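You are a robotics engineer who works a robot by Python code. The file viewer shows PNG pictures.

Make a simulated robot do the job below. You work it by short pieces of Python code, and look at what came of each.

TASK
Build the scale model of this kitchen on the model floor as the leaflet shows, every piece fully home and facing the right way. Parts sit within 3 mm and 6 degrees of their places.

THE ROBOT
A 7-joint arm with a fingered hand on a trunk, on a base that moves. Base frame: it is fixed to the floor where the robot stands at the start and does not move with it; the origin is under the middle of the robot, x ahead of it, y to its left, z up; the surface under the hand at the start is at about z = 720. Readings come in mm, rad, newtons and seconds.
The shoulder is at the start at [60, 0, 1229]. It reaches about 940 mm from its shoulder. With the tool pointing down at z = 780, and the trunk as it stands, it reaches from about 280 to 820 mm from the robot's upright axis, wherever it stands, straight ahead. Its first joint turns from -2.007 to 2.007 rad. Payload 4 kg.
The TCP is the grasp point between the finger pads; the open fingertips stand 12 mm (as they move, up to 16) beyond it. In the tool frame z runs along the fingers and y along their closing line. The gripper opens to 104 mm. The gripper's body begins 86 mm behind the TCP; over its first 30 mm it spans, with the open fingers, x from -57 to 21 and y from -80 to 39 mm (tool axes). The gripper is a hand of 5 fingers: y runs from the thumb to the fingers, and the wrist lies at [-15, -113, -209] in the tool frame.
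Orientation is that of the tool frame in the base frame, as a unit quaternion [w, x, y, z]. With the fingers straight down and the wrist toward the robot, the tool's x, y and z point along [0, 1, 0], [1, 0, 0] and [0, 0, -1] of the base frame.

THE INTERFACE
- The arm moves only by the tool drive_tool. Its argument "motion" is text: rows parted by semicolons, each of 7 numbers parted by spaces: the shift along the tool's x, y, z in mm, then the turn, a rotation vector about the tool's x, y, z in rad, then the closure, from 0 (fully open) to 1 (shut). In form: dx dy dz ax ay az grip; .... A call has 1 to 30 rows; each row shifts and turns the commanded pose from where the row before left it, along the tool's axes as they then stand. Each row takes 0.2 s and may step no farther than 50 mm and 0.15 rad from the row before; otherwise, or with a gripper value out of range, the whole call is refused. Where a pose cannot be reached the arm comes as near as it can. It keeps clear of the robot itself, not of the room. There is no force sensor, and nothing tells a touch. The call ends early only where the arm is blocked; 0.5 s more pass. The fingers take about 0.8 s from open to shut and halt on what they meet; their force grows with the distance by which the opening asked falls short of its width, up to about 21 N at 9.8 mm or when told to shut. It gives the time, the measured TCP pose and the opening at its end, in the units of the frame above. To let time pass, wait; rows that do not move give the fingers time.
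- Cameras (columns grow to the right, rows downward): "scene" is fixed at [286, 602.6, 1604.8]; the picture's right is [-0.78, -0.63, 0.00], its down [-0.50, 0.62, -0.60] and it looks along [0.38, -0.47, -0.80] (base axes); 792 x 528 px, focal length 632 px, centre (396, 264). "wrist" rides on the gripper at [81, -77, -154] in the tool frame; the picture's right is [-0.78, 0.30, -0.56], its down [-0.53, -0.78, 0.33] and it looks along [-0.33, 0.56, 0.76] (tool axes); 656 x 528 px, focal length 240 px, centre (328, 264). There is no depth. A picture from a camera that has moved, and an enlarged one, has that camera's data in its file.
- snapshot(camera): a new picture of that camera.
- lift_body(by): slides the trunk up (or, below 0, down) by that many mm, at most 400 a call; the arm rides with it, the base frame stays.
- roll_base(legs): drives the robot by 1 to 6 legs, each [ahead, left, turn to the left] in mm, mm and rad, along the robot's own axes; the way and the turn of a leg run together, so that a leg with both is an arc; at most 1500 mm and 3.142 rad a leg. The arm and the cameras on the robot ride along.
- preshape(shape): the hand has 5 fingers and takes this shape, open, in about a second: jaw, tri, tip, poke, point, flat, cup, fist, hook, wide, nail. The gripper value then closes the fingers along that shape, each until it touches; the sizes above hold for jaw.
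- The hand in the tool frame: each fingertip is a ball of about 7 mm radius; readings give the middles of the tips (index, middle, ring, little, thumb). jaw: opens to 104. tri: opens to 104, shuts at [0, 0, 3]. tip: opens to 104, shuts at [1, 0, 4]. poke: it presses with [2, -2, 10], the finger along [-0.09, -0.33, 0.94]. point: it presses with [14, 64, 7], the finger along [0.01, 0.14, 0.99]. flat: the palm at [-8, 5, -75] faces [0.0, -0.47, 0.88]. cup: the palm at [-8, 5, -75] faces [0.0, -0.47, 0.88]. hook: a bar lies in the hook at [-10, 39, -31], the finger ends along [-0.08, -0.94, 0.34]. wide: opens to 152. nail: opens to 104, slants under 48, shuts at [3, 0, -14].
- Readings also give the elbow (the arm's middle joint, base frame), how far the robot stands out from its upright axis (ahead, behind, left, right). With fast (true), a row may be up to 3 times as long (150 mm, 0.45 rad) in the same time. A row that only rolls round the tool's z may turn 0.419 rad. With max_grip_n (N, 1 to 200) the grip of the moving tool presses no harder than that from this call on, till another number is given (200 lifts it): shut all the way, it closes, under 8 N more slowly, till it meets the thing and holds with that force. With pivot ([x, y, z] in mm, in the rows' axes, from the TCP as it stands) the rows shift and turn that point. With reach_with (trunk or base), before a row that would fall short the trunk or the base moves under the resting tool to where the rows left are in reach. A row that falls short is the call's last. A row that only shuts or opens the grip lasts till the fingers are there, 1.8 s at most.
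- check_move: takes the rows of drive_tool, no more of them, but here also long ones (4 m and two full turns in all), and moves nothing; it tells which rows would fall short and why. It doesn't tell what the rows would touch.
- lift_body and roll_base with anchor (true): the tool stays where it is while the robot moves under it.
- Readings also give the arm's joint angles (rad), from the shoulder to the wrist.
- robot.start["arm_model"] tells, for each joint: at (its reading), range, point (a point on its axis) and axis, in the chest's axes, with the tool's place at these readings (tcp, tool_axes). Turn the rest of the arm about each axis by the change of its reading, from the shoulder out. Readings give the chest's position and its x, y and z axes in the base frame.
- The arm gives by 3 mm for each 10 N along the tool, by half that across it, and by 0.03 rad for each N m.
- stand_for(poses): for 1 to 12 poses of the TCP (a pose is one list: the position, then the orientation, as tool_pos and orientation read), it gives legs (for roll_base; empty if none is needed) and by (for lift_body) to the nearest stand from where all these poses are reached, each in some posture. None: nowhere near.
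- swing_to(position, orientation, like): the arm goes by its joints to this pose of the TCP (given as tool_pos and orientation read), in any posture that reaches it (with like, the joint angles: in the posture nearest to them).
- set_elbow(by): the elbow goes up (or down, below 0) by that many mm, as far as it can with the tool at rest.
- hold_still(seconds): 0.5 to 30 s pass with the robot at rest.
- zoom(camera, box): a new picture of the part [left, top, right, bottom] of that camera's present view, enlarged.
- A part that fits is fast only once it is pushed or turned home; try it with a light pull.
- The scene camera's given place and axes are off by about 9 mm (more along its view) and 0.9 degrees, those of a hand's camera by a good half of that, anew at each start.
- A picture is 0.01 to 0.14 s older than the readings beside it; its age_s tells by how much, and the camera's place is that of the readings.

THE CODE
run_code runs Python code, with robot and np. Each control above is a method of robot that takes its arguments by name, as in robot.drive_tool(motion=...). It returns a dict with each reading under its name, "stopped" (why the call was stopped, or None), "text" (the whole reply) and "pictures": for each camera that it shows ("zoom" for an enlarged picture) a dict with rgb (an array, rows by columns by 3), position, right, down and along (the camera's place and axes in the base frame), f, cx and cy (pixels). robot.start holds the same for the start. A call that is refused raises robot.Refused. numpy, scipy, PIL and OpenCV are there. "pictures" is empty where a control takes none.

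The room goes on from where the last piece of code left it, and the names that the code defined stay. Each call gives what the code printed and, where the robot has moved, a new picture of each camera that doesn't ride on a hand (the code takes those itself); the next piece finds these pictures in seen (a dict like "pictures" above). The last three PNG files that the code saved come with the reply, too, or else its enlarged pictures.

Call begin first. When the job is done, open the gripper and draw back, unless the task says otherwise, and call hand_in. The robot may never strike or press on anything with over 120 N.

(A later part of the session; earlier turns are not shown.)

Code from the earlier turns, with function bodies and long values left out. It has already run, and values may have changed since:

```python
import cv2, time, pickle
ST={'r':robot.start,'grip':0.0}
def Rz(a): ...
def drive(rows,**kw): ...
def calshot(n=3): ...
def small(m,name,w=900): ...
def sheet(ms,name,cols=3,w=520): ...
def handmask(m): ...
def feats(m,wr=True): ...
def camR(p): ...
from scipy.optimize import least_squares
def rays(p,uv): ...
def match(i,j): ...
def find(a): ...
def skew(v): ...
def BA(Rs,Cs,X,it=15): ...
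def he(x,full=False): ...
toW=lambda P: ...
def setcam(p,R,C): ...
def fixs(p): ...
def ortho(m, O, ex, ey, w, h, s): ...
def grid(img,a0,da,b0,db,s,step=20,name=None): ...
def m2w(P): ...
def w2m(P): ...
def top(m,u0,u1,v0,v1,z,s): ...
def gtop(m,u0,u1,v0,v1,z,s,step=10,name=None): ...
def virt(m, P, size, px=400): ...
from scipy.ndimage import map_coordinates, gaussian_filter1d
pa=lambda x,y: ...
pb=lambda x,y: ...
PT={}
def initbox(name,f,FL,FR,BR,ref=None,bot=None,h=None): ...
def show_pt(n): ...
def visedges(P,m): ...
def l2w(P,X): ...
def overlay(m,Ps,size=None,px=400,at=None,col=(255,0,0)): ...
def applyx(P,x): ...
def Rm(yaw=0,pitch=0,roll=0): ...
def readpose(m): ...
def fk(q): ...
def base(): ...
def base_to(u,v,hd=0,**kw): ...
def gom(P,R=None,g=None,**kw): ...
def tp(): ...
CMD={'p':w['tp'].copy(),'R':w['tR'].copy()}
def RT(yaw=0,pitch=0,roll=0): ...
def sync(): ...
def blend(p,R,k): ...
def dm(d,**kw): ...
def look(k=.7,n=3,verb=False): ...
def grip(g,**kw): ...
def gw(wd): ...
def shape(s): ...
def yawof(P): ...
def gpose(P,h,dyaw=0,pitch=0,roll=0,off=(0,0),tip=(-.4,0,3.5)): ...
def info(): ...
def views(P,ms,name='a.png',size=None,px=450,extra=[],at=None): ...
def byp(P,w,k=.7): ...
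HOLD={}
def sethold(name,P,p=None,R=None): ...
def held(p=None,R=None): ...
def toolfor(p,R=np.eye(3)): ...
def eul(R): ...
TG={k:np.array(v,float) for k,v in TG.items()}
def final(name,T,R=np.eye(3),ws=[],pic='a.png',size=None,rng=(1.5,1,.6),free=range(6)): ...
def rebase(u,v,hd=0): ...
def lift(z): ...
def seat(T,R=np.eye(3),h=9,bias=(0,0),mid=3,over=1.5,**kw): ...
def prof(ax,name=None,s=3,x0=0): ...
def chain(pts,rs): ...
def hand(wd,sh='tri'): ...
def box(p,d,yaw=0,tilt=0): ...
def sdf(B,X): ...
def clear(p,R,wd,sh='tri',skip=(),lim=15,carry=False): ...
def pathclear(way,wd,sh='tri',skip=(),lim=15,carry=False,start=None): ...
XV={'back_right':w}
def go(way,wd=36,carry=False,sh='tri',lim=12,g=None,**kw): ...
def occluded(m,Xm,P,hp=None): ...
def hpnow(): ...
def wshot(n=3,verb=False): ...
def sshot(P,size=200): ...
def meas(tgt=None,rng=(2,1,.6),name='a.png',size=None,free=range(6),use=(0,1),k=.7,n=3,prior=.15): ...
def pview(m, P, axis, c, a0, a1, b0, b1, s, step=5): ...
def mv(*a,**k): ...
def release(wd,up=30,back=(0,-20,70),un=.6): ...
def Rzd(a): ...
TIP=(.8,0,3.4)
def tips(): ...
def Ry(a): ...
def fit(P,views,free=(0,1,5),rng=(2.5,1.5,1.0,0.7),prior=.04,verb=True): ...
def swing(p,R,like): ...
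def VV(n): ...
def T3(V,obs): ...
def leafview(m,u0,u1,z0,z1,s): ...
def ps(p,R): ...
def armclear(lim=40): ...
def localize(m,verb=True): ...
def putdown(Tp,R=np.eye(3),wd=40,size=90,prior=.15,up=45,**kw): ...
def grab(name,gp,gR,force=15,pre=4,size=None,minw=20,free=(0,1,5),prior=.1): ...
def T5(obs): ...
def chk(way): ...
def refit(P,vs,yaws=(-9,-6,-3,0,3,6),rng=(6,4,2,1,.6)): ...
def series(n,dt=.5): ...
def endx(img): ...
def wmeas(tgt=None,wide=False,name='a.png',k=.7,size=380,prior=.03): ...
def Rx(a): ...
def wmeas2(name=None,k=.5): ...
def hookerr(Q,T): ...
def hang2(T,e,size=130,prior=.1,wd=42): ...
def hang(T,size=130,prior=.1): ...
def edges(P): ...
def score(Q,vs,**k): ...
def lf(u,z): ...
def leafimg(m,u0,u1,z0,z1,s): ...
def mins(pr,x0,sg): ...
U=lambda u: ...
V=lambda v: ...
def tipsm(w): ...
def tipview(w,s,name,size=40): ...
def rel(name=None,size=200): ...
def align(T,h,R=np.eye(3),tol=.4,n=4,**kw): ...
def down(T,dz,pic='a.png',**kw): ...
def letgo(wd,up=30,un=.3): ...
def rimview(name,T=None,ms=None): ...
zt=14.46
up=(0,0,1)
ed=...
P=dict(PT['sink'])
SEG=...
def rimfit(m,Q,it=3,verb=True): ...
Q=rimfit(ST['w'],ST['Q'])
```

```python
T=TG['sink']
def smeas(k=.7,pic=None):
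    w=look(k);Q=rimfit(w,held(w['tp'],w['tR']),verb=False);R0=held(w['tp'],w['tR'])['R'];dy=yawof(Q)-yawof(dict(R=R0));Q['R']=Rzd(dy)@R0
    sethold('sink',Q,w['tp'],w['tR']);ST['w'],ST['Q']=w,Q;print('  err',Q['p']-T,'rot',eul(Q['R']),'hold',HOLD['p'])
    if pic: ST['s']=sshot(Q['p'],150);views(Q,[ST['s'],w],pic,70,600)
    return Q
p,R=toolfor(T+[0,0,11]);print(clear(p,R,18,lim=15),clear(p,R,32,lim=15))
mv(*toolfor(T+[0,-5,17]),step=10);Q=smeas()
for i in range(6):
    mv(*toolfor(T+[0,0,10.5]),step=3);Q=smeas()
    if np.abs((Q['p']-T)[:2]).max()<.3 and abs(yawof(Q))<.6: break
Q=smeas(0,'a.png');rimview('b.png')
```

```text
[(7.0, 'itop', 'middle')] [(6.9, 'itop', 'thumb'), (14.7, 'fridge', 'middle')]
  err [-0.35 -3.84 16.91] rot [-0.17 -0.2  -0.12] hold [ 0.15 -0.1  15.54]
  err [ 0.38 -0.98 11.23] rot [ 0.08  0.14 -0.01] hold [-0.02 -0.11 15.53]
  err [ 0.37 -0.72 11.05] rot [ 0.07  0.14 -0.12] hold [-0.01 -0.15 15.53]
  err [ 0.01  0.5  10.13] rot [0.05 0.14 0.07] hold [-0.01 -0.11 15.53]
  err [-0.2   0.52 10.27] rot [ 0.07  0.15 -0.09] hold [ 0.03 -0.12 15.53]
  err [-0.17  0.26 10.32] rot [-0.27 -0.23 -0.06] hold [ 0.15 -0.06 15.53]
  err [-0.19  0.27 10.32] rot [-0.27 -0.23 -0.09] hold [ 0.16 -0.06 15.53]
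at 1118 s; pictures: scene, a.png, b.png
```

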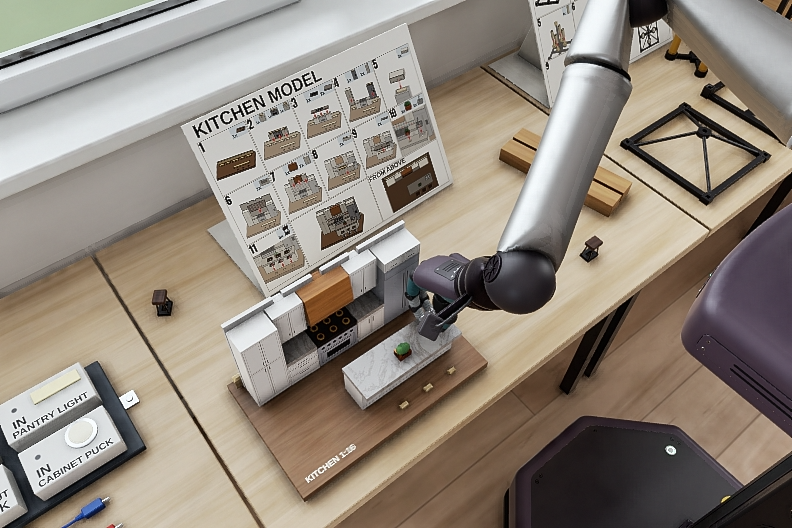

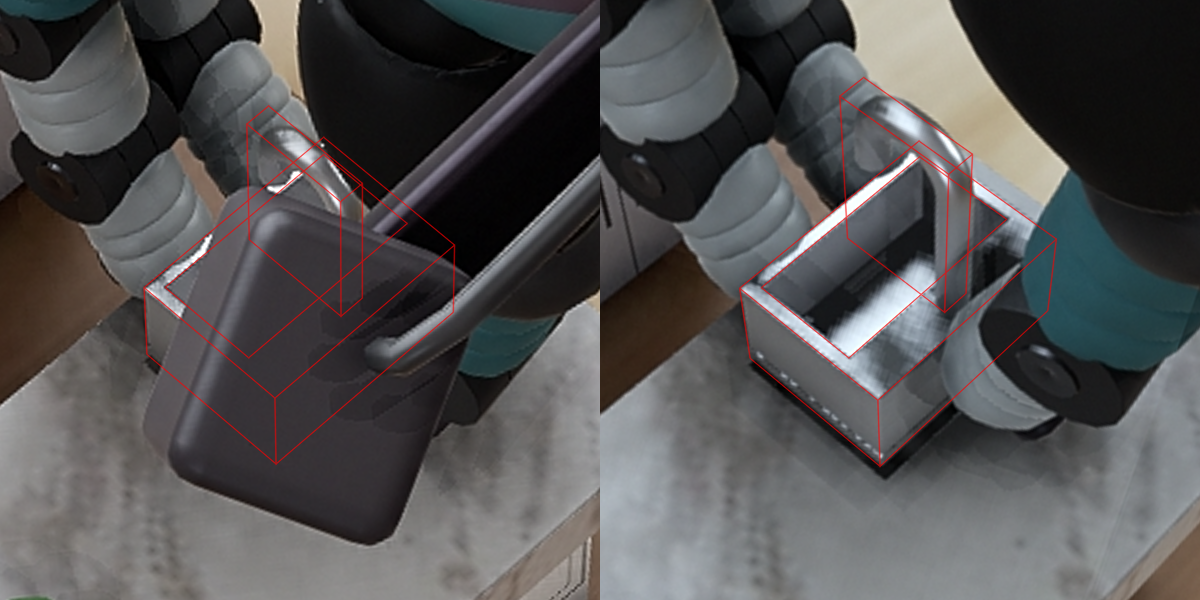

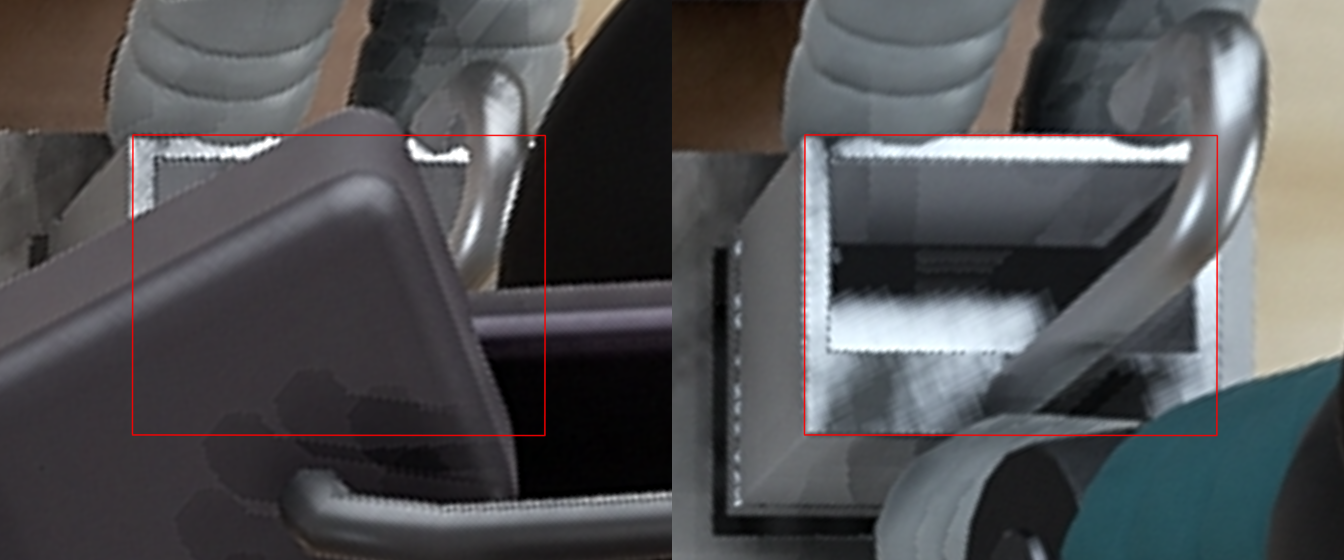

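```python
dm([0.1,-.15,-3.2],step=1.1);c=CMD['p'].copy();Q=smeas(0,'a.png');print(ST['w']['tp']-c);tips()
```

```text
err [-0.51 -0.32  7.72] rot [-0.29 -0.33  0.34] hold [ 0.18  0.01 15.54]
[-0.48 -0.41  0.54]
  tips in part [[-8.4, 15.5, 11.8], [8.7, 14.5, 11.2], [-1.1, -16.9, 12.4]]
at 1119 s; pictures: scene, a.png
```

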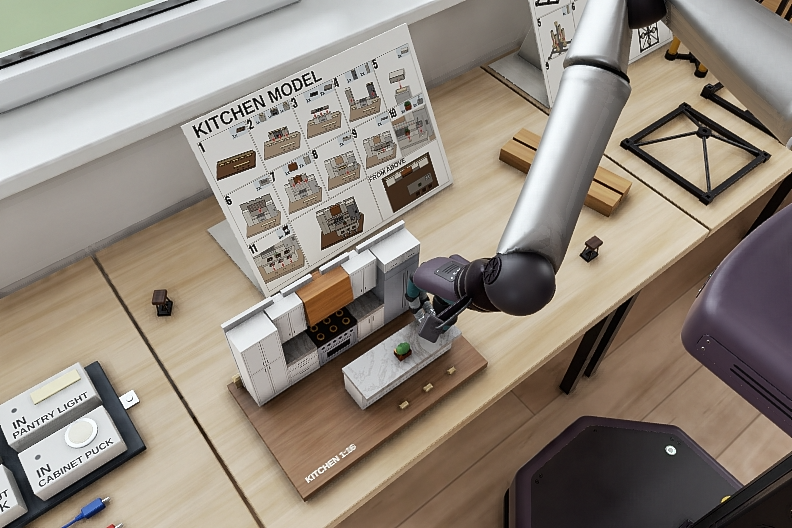

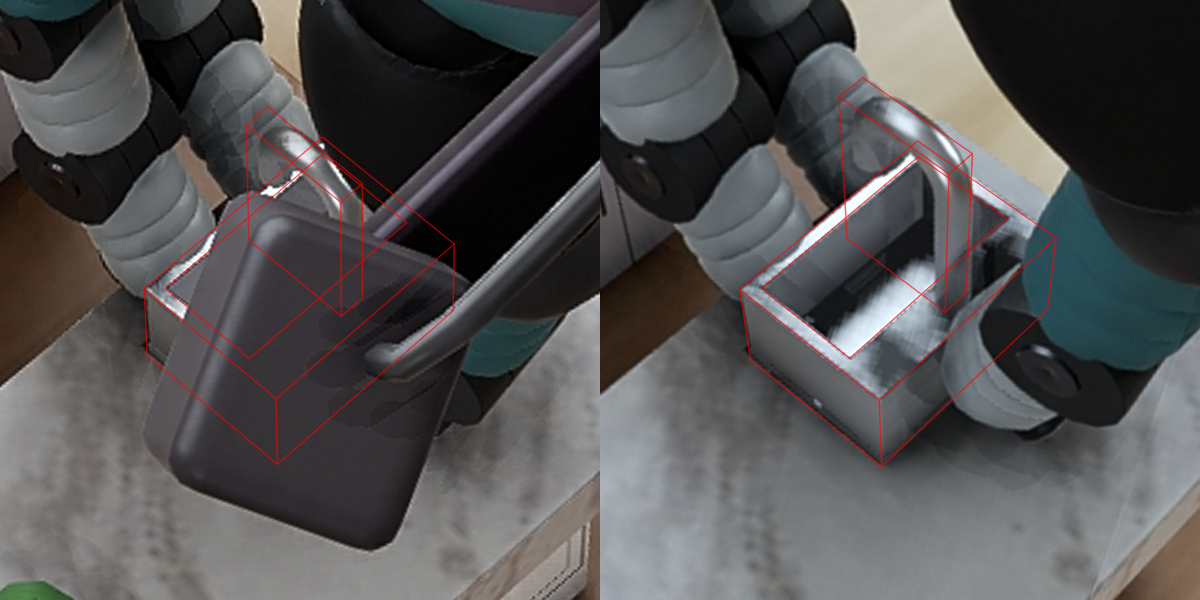

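```python
dm([0.25,.15,-1.8],step=.9);c=CMD['p'].copy();Q=smeas(0,'a.png');print(ST['w']['tp']-c);tips();print(tipsm(ST['w']))
```

```text
err [-0.22 -0.08  6.13] rot [-0.25 -0.3   0.35] hold [ 0.31  0.02 15.54]
[-0.3  -0.35  0.75]
  tips in part [[-8.3, 15.5, 11.8], [9.2, 14.9, 12.4], [-0.9, -16.9, 12.4]]
[[102.76  -9.26 807.56]
 [120.26  -9.77 808.25]
 [110.3  -41.6  808.25]]
at 1119 s; pictures: scene, a.png
```

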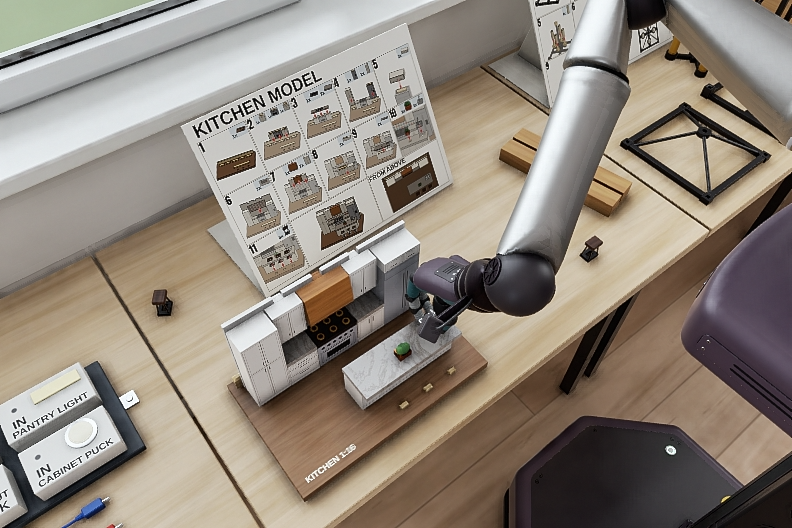

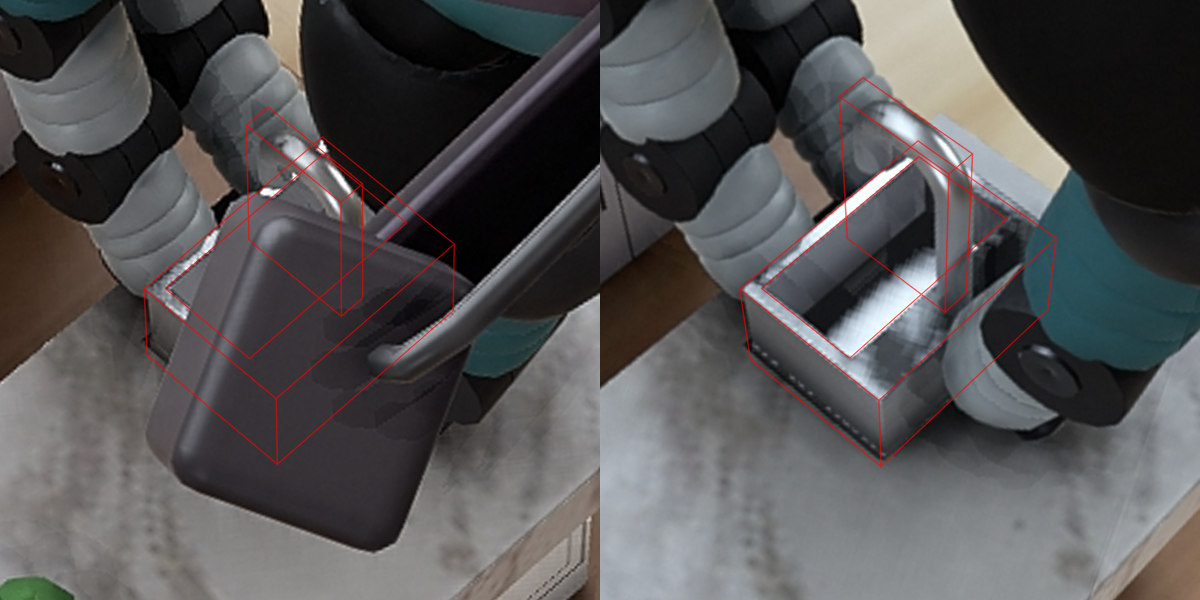

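```python
letgo(30,up=8,un=0);dm([0,-3,40],step=8);w1=look()
mv([230,-70,900],RT(0,0,0));w=look();s=sshot(T,150)
P=dict(PT['sink']);P['p']=T.copy();P['R']=np.eye(3)
for m in(s,w1,w): rimfit(m,P)
P=fit(P,[s,w1,w],free=range(6),rng=(1.5,1,.6),prior=.1);print(P['p']-T,eul(P['R']));PT['sink']=P;views(P,[s,w1,w],'a.png',70,550)
```

```text
rim [111.28 -24.95 789.7 ] yaw 0.07 n 34 med 0.04
  rim [111.3  -24.94 789.7 ] yaw 0.24 n 33 med 0.04
  rim [111.27 -25.03 789.7 ] yaw 0.42 n 30 med 0.04
  n 65 med 0.06 inl 0.98 dx [-0.11 -0.43  0.11  0.11 -0.13  0.13]
[-0.09 -0.42  0.11] [ 0.11 -0.13  0.13]
at 1126 s; pictures: scene, a.png
```

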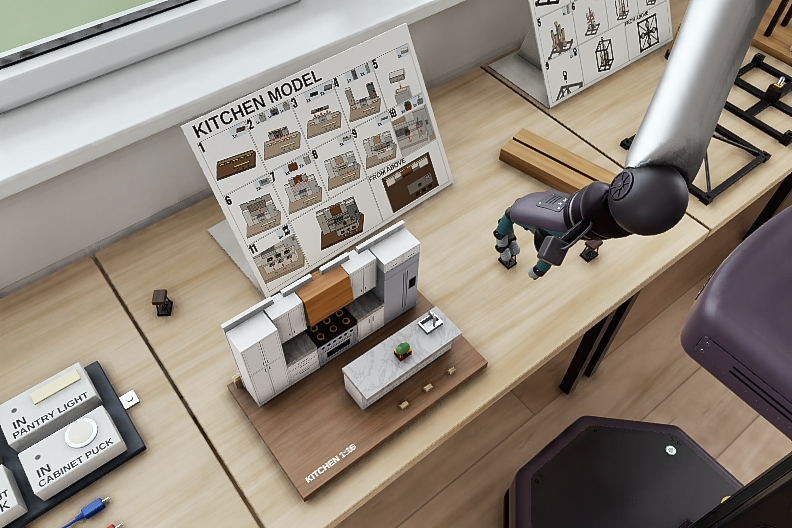

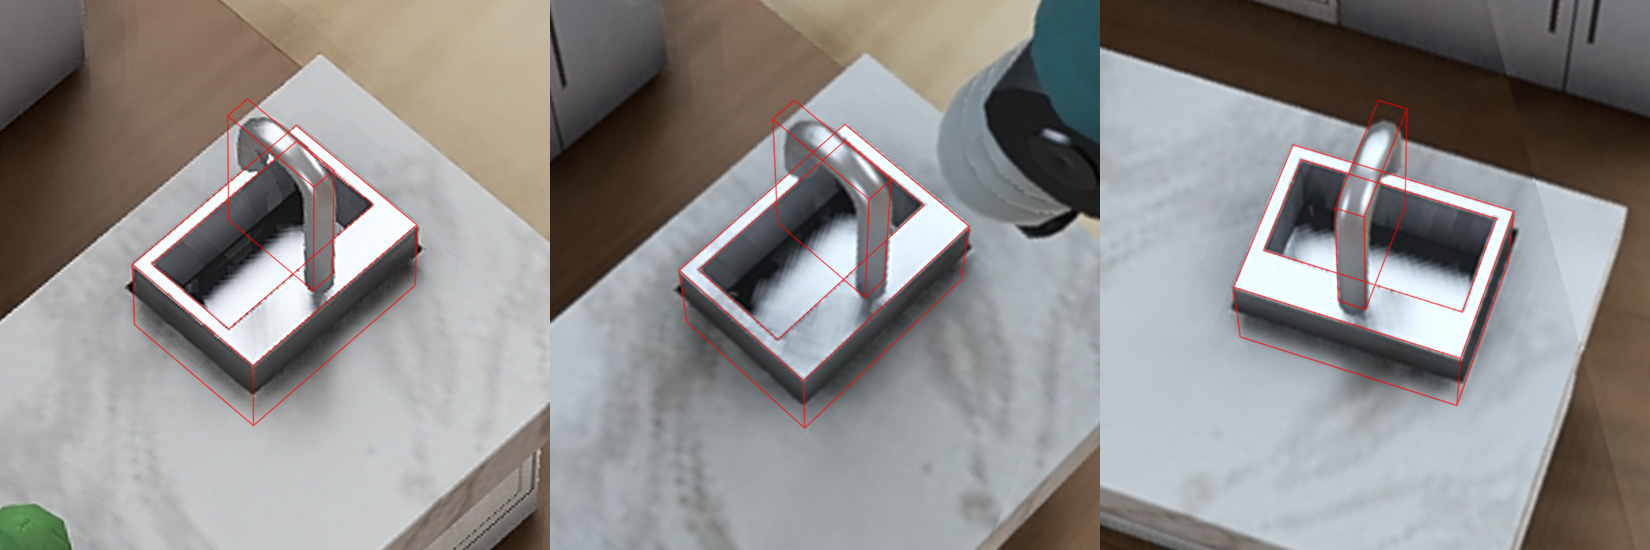

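```python
vs=[s,w,XV['isl1'],XV['isl2'],XV['isl_s']];sts=[]
sheet([gtop(m,5,125,-92,-68,z,8,5) for m,z in((s,738),(w,738),(s,742),(w,742))],'b.png',1,960)
for i,u in enumerate((20,65,110)):
    B=box([u,-80.6,738],[12,7.5,4]);B['name']='stud';B=fit(B,vs,free=(0,1,6,7,8),rng=(1.2,.8,.5));print(B['p'],B['d']);sts.append(B)
views(sts[1],vs[:4],'a.png',30,400)
shape('tip');grip(gw(34))
S=dict(PT['stool3']);S['R']=np.eye(3)
for roll in(0,8,14):
  for u in(110,65,20):
    S['p']=np.array([u,-80.6,738]);p,R=gpose(S,34.6,dyaw=-90,roll=roll,tip=TIP);print(roll,u,R[:,2].round(2),clear(p,R,29,'tip',lim=20))
```

```text
n 48 med 0.07 inl 0.71 dx [ 0.25  0.3   0.1  -0.48  0.16]
[ 20.25 -80.3  738.  ] [12.1   7.02  4.16]
  n 47 med 0.09 inl 0.83 dx [ 0.3   0.28  0.09 -0.48  0.18]
[ 65.3  -80.32 738.  ] [12.09  7.02  4.18]
  n 58 med 0.05 inl 0.84 dx [ 0.26  0.23  0.01 -0.46  0.38]
[110.26 -80.37 738.  ] [12.01  7.04  4.38]
  width 30.9 [[-0.2, 24.1, 4.1], [-7.9, -3.6, -47.2], [-0.5, -25.3, 3.1]]
0 110 [ 0.  0. -1.] [(6.8, 'itop', 'thumb')]
0 65 [ 0.  0. -1.] [(6.7, 'itop', 'thumb')]
0 20 [ 0.  0. -1.] [(6.7, 'itop', 'thumb')]
8 110 [ 0.    0.14 -0.99] [(10.2, 'itop', 'thumb')]
8 65 [ 0.    0.14 -0.99] [(10.1, 'itop', 'thumb')]
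8 20 [ 0.    0.14 -0.99] [(10.1, 'itop', 'thumb')]
14 110 [ 0.    0.24 -0.97] [(11.9, 'itop', 'thumb')]
14 65 [ 0.    0.24 -0.97] [(11.9, 'itop', 'thumb')]
14 20 [ 0.    0.24 -0.97] [(11.9, 'itop', 'thumb')]
at 1129 s; pictures: scene, b.png, a.png
```

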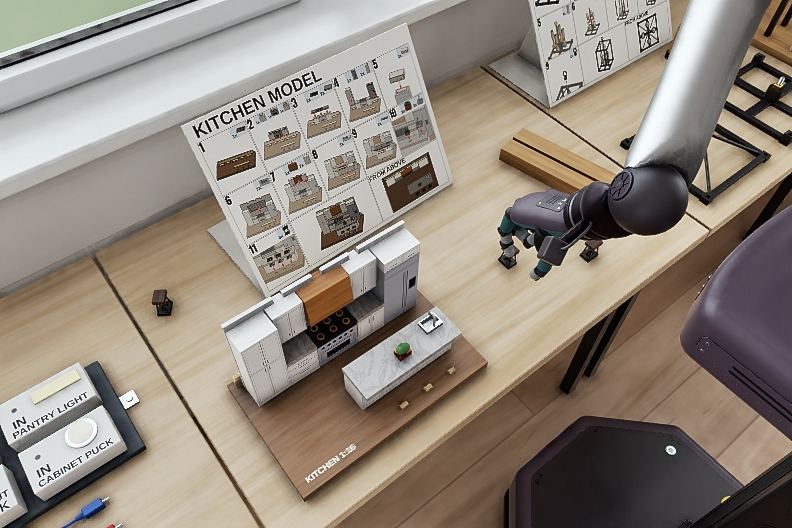

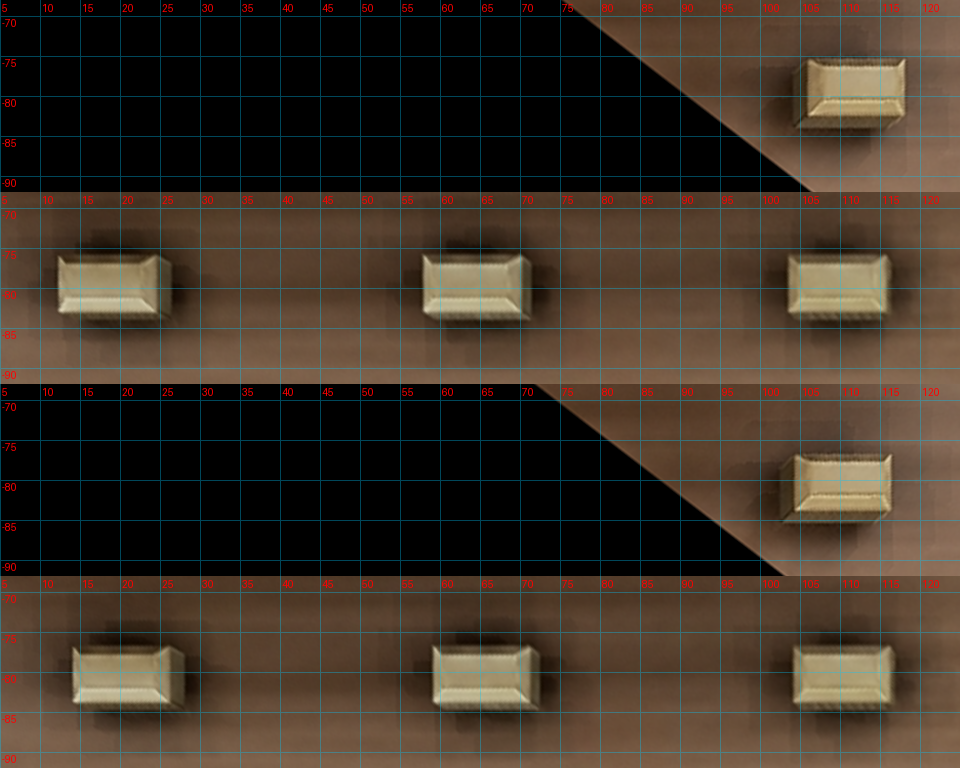

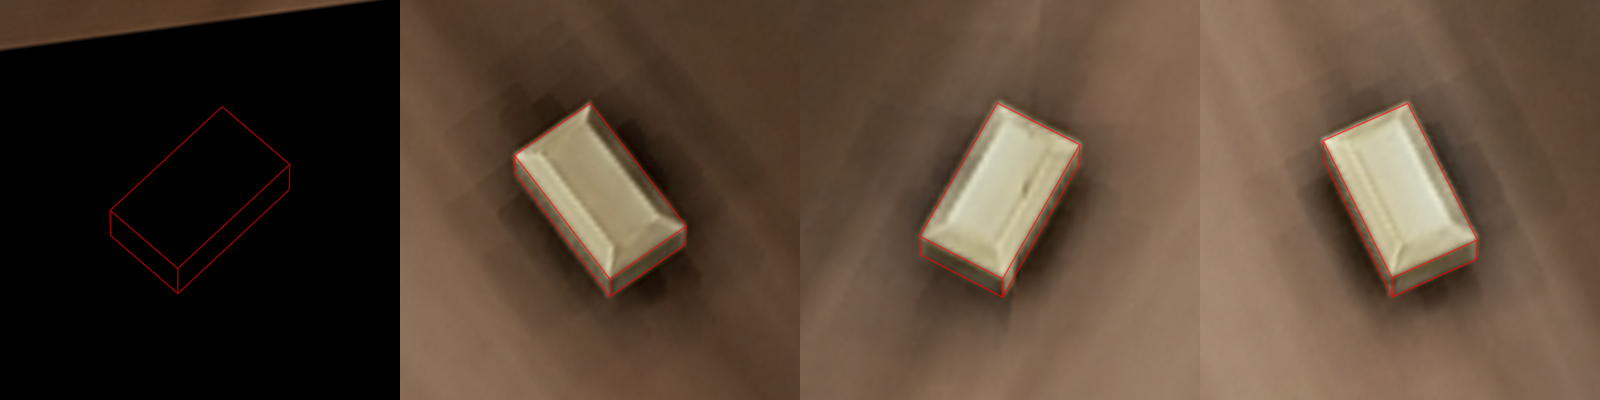

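```python
for n,u in(('stool3',110.27),('stool2',65.27),('stool1',20.27)): TG[n]=np.array([u,-80.33,738])
mv([400,-70,920],RT(0,0,0));rebase(200,-440);lift(1230);info()
P=PT['stool3'];gp,gR=gpose(P,34.6,dyaw=-90,roll=8,tip=TIP);S=dict(P);S['R']=np.eye(3);S['p']=TG['stool3'];tp_,tR_=gpose(S,34.6,dyaw=-90,roll=8,tip=TIP)
way=[([350,-60,900],RT(-45,0,4)),(gp+[0,0,50],gR)]
chk(way+[(gp,gR),(gp+[0,-30,45],gR),(tp_+[0,-10,25],tR_),(tp_,tR_),(tp_+[-45,0,0],tR_)])
go(way,sh='tip');info();armclear();print(clear(gp,gR,36,'tip',skip=('stool3',),lim=30))
w=look();s=sshot(P['p'],150);P=fit(P,[s,w],free=(0,1,5),rng=(2,1,.6));PT['stool3']=P;print(P['p'],yawof(P));views(P,[s,w],'a.png',70,500,at=P['p']+[0,0,20])
```

```text
base [ 201.2 -441.4    0.2]
tp [224.71 -83.74 920.6 ] q [1.056, 1.091, 0.77, 2.527, 0.29, -0.873, -1.051] elbow [ 469.34 -226.64 1391.8 ] chest z 1229.0 w 30.6
11 every row is in reach

tp [457.16 -51.06 806.  ] q [1.236, 1.491, 0.761, 1.977, 0.74, -1.283, -0.417] elbow [ 527.38 -266.06 1254.7 ] chest z 1225.9 w 30.6
  forearm []
[(26.9, 'table', 'index')]
  n 78 med 0.09 inl 0.85 dx [-0.55  0.06 -0.57]
[456.4  -50.29 720.  ] -0.08102730068111555
at 1139 s; pictures: scene, a.png
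```

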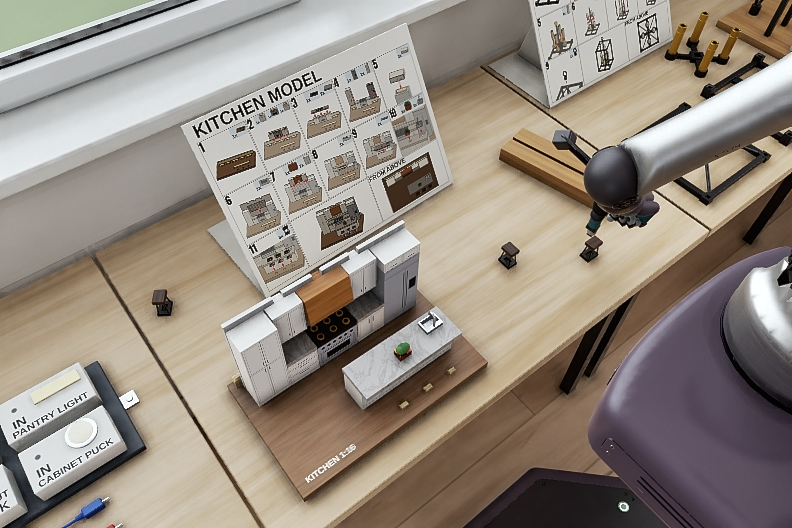

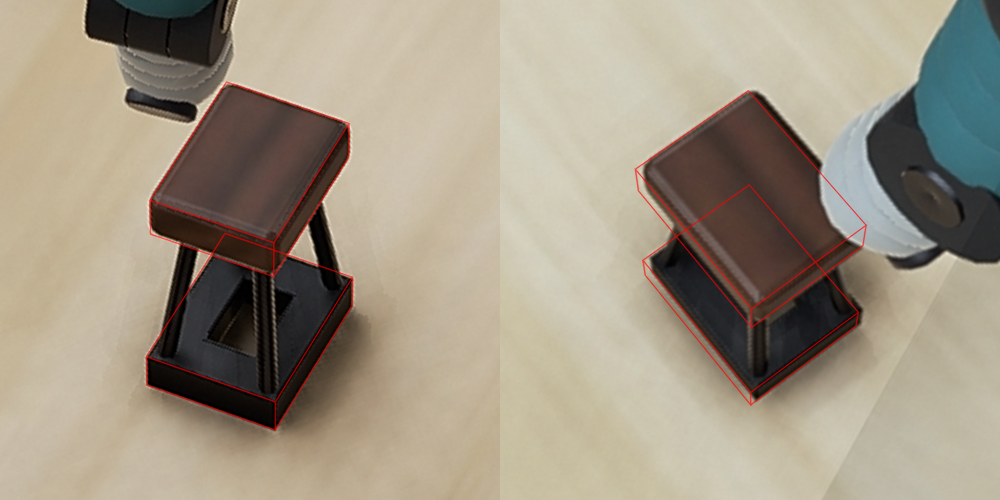

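```python
gp,gR=gpose(P,34.6,dyaw=-90,roll=8,tip=TIP);grab('stool3',gp,gR,force=6,size=90,minw=12,prior=.2)
dm([0,0,8],step=3);dm([0,0,22],step=8);Q=meas(size=80,name='b.png',prior=.15);tips()
```

```text
n 39 med 0.12 inl 0.92 dx [ 0.72 -1.48]
  off [-0.14  0.31  4.83]
  width 16.7 [[2.2, 16.3, 4.5], [-9.7, -3.2, -53.0], [-0.2, -18.5, 3.9]]
  n 35 med 0.09 inl 0.89 dx [-0.33 -0.56  0.4 ]
  tips in part [[16.5, 1.1, 33.4], [-18.3, -1.0, 33.5]]
  n 68 med 0.09 inl 0.90 dx [-0.87 -0.5  -0.06 -0.43  0.95 -0.21]
  part [456.02 -51.56 750.62] rot [-0.4   0.93  0.05] 
  tips in part [[17.7, -0.9, 33.4], [-18.0, -0.8, 33.3]]
at 1144 s; pictures: scene, a.png, b.png
```

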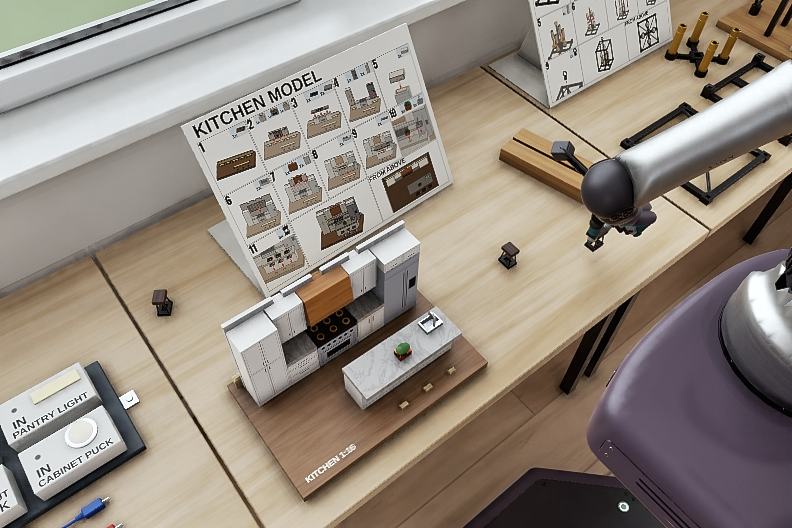

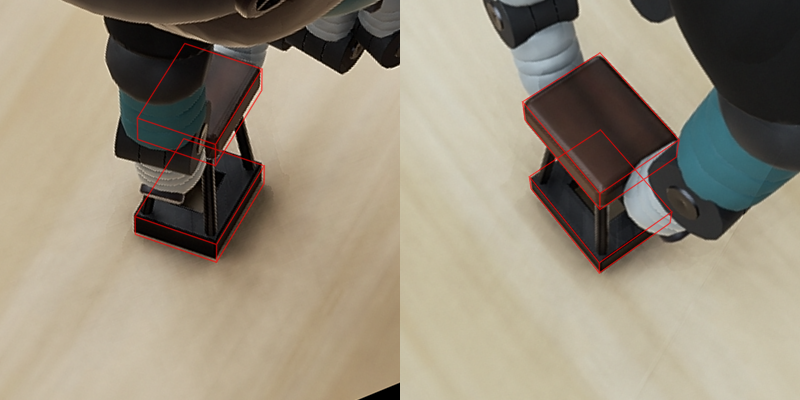

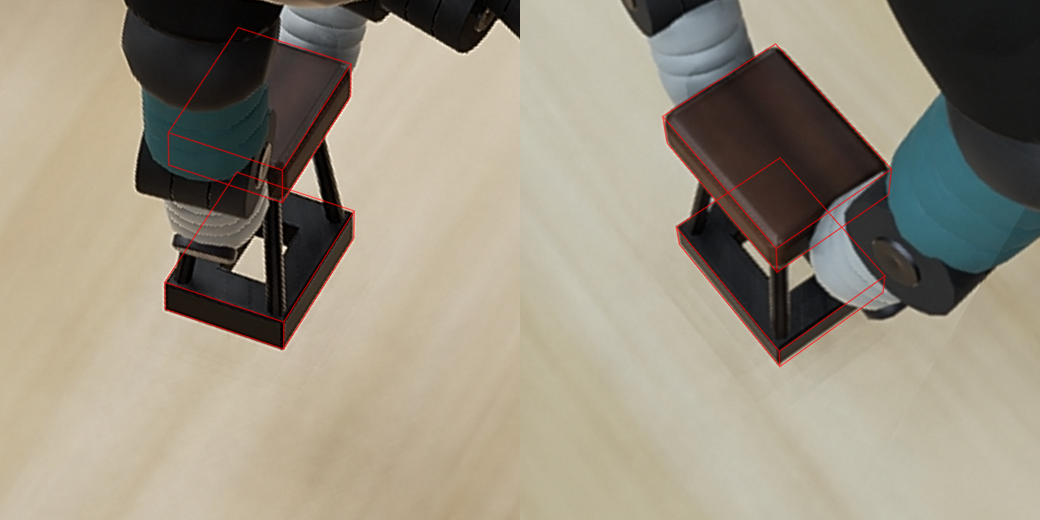

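```python
T=TG['stool3']
way=[toolfor([330,-85,755]),toolfor([190,-88,755]),toolfor(T+[0,-5,15])]
pathclear(way,22,'tip',lim=14,carry=True)
for p,R in way[:2]: mv(p,R,step=18);info();armclear()
look();mv(*toolfor(T+[0,-5,15]),step=12);Q=meas(T,size=80,prior=.15);tips();info();armclear()
```

```text
leg 2 [(12.3, 'itop', 'HELD')]
tp [328.53 -88.78 792.3 ] q [1.018, 1.702, 0.749, 2.115, 0.695, -1.623, -0.094] elbow [ 493.97 -196.27 1187.7 ] chest z 1235.5 w 16.6
  forearm []
tp [192.04 -89.92 793.3 ] q [0.522, 1.758, 0.834, 2.04, 0.998, -1.724, 0.236] elbow [ 371.05  -81.23 1171.8 ] chest z 1236.4 w 16.8
  forearm []
  n 33 med 0.04 inl 0.91 dx [ 0.06  0.18 -0.29  0.17 -0.32 -0.38]
  part [110.24 -85.34 753.29] rot [ 0.09 -0.44 -0.27] err [-0.03 -5.01 15.29]
  tips in part [[17.8, -0.9, 33.6], [-18.9, -1.0, 33.9]]
tp [110.06 -87.09 791.9 ] q [0.241, 1.745, 0.911, 1.922, 1.196, -1.717, 0.333] elbow [ 282.04  -44.39 1171.2 ] chest z 1233.0 w 15.3
  forearm []
at 1151 s; pictures: scene, a.png
```

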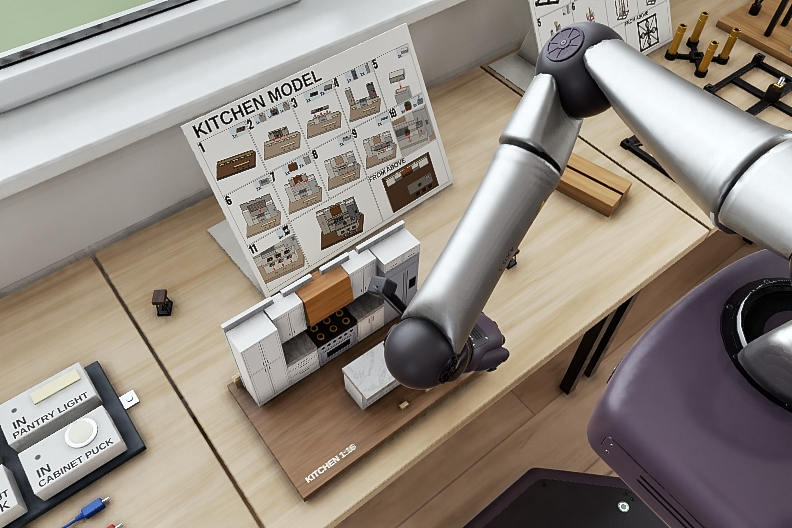

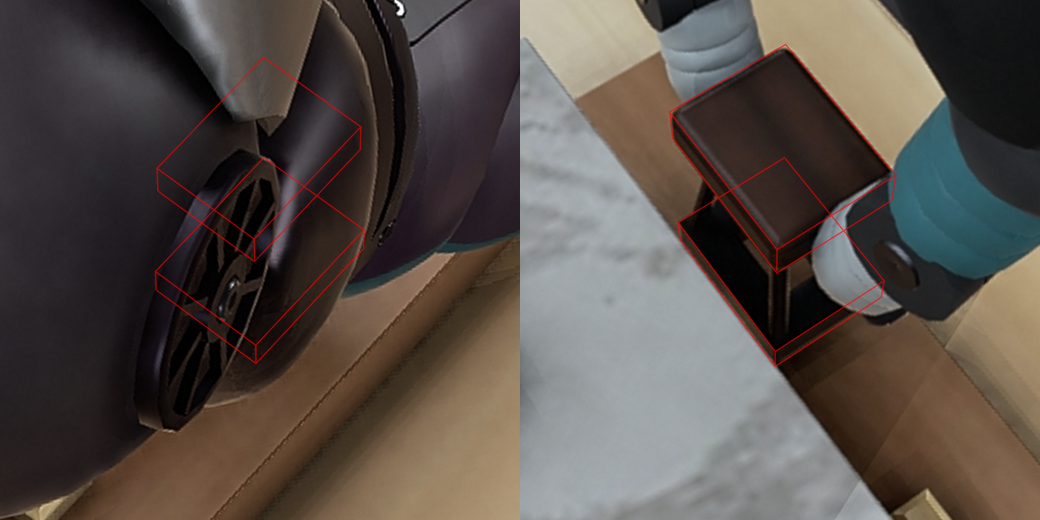

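```python
Q=align(T,8,use=(1,),prior=.3,tol=.5)
Q=down(T,(Q['p']-T)[2]-3,pic=None,use=(1,),prior=.3);tips()
if (Q['p']-T)[2]<4.3 and np.abs(eul(Q['R'])).max()<3: Q=down(T,3.6,use=(1,),prior=.3,size=80);tips()
else: Q=meas(T,k=0,use=(1,),prior=.3,size=80)
```

```text
n 18 med 0.03 inl 0.94 dx [ 0.01  0.7  -0.1  -0.27  0.08 -0.06]
  part [109.44 -79.4  745.7 ] rot [-0.3   0.28 -0.37] err [-0.83  0.93  7.7 ]
  n 19 med 0.03 inl 1.00 dx [-0.04 -0.01 -0.01  0.03  0.07 -0.05]
  part [109.63 -79.75 745.66] rot [-0.04  0.2  -0.04] err [-0.64  0.58  7.66]
  n 18 med 0.06 inl 0.89 dx [-0.11 -0.56  0.24  0.32 -0.02 -0.12]
  part [110.53 -81.2  746.28] rot [ 0.49 -0.01  0.07] err [ 0.26 -0.87  8.28]
  n 18 med 0.02 inl 1.00 dx [ 0.08  0.49 -0.2  -0.38  0.06  0.  ]
  part [110.69 -79.41 745.34] rot [0.1  0.11 0.02] err [0.42 0.92 7.34]
  n 22 med 0.18 inl 0.55 dx [-0.01 -0.43  0.15  0.09 -0.03 -0.2 ]
  part [111.03 -81.17 742.42] rot [-0.48 -0.07 -0.2 ] err [ 0.76 -0.84  4.42]
   lag [ 0.37 -0.85  1.16]
  tips in part [[17.8, -1.0, 33.6], [-18.9, -1.5, 33.8]]
  n 20 med 0.22 inl 0.55 dx [-0.03 -0.05  0.07 -0.12 -0.02 -0.19]
  part [111.   -81.23 742.5 ] rot [-0.6  -0.08 -0.39] err [ 0.73 -0.9   4.5 ]
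at 1155 s; pictures: scene, a.png
```

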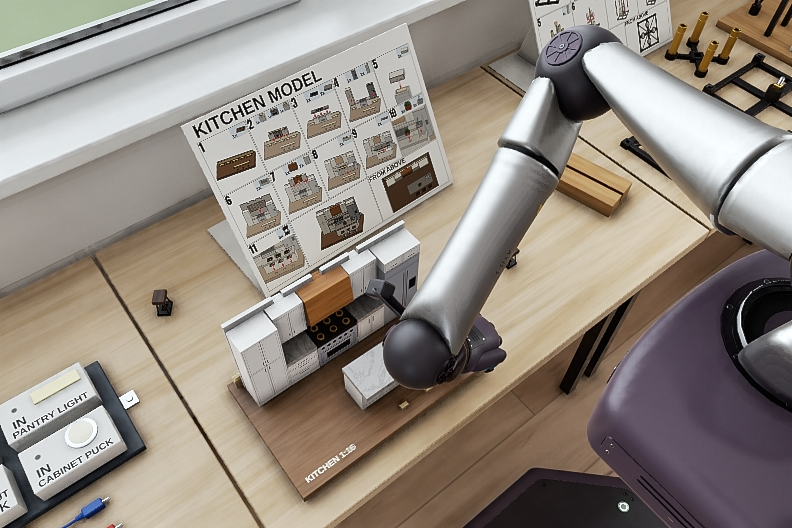

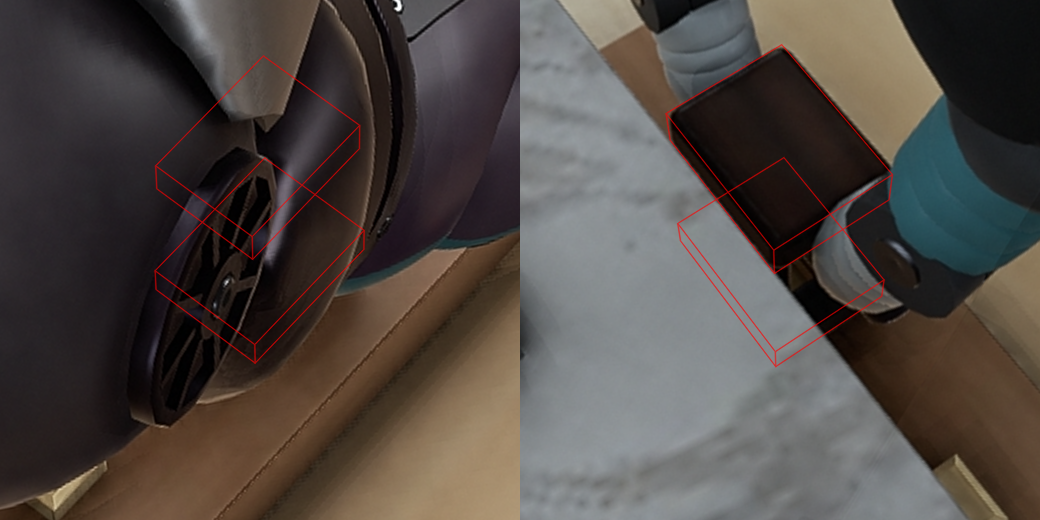

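```python
dm([-.45,.3,-1.2],step=.7);c=CMD['p'].copy();Q=meas(T,k=0,name=None,use=(1,),prior=.4);print(ST['w']['tp']-c)
if (Q['p']-T)[2]<3.3:
    Q=down(T,2.6,use=(1,),prior=.4,size=80);tips()
else: Q=meas(T,k=0,use=(1,),prior=.4,size=80)
```

```text
n 15 med 0.09 inl 0.73 dx [-0.29 -0.27  0.04  0.04 -0.12  0.12]
  part [110.36 -79.94 741.43] rot [-0.56 -0.19 -0.24] err [0.09 0.39 3.43]
[0.46 0.4  1.26]
  n 16 med 0.16 inl 0.75 dx [-0.02 -0.07  0.1  -0.1   0.01  0.04]
  part [110.34 -80.02 741.53] rot [-0.66 -0.19 -0.2 ] err [0.07 0.31 3.53]
at 1156 s; pictures: scene, a.png
```

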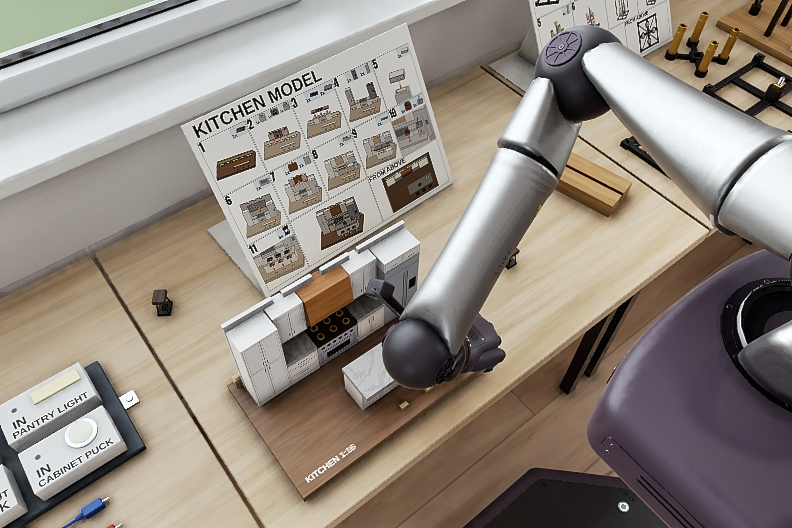

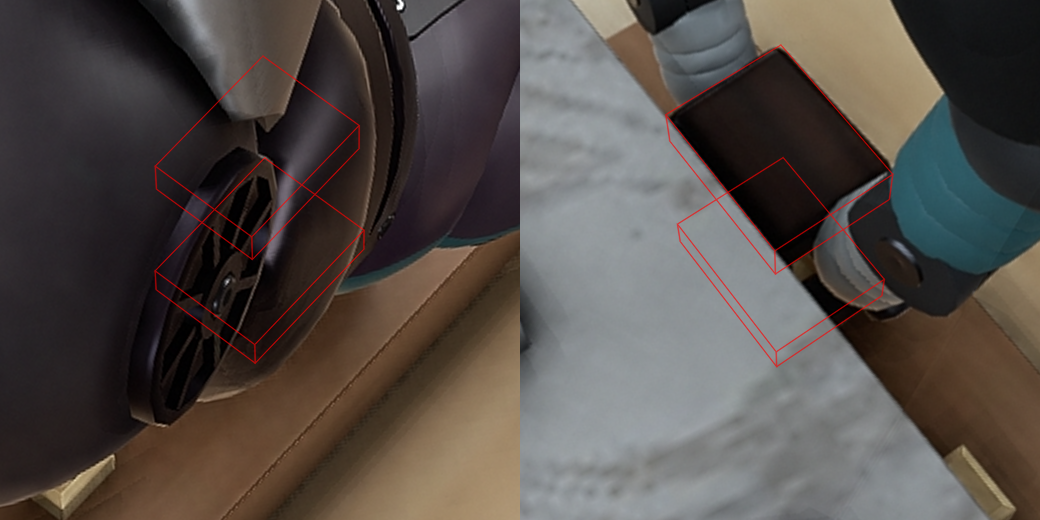

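```python
Q=down(T,2,pic=None,use=(1,),prior=.5);Q=down(T,2,use=(1,),prior=.5,size=80);tips()
```

```text
n 14 med 0.20 inl 0.64 dx [-0.1  -0.35  0.1   0.23  0.09  0.08]
  part [110.31 -80.45 738.16] rot [-0.36 -0.13 -0.14] err [ 0.04 -0.12  0.16]
   lag [ 0.52  0.26 -0.22]
  n 13 med 0.12 inl 0.69 dx [ 0.22 -0.14  0.23  0.    0.11  0.06]
  part [110.02 -80.81 738.01] rot [-0.35  0.06 -0.03] err [-0.25 -0.48  0.01]
   lag [0.07 0.03 1.4 ]
  tips in part [[16.8, 0.1, 32.4], [-20.3, -1.8, 33.3]]
at 1157 s; pictures: scene, a.png
```

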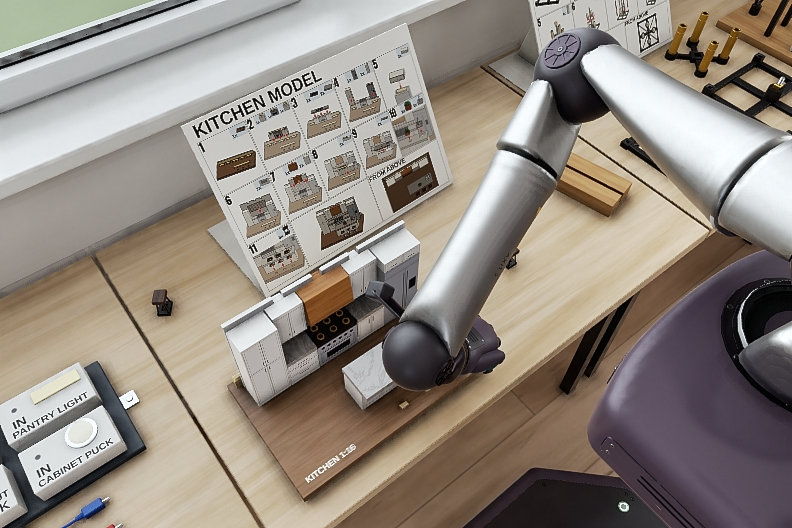

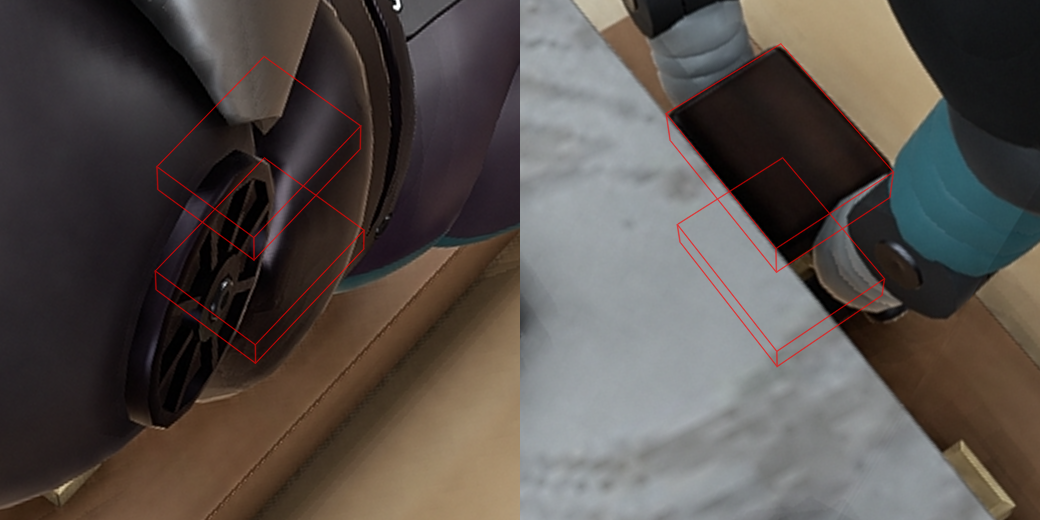

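```python
def letgo2(wd,un=1.0):
    dm([0,0,un]);drive([[0,0,0,0,0,0,gw(x)] for x in np.linspace(ST['r']['gripper_width'],wd,6)]);print('  open',ST['r']['gripper_width'],ST['r']['fingertips'][0],ST['r']['fingertips'][4]);PT[HOLD['name']]=dict(ST['Q']);HOLD.clear();dm([0,-4,18],step=5);dm([0,-25,45],step=12)
letgo2(30)
P=PT['stool2'];gp,gR=gpose(P,34.6,dyaw=-90,roll=8,tip=TIP);print(yawof(P),gp)
go([([250,-100,850],RT(-20,0,8))],sh='tip',g=gw(35));w=look();final('stool3',T,ws=[w],size=90)
go([(gp+[0,0,50],gR)],sh='tip');w=look();s=sshot(P['p'],150);P=fit(P,[s,w],free=(0,1,5),rng=(2,1,.6));PT['stool2']=P;print(P['p'],yawof(P));views(P,[s,w],'b.png',70,500,at=P['p']+[0,0,20]);info()
```

```text
open 30.6 [0.2, 21.3, 4.1] [0.3, -23.1, 2.9]
89.88688256497038 [335.58  25.92 757.86]
  n 86 med 0.07 inl 0.85 dx [ 0.33  0.21 -0.41  0.07  0.12  1.91]
stool3 err [ 0.33  0.21 -0.41] rot [0.07 0.12 1.91]
  n 89 med 0.10 inl 0.82 dx [-1.08  0.03 -0.72]
[333.24  25.95 720.  ] 89.16946762124125
tp [334.99  24.03 808.8 ] q [0.763, 1.22, 0.211, 1.902, -0.688, -0.506, 0.014] elbow [ 424.18 -143.65 1358.2 ] chest z 1235.6 w 34.2
at 1168 s; pictures: scene, a.png, b.png
```

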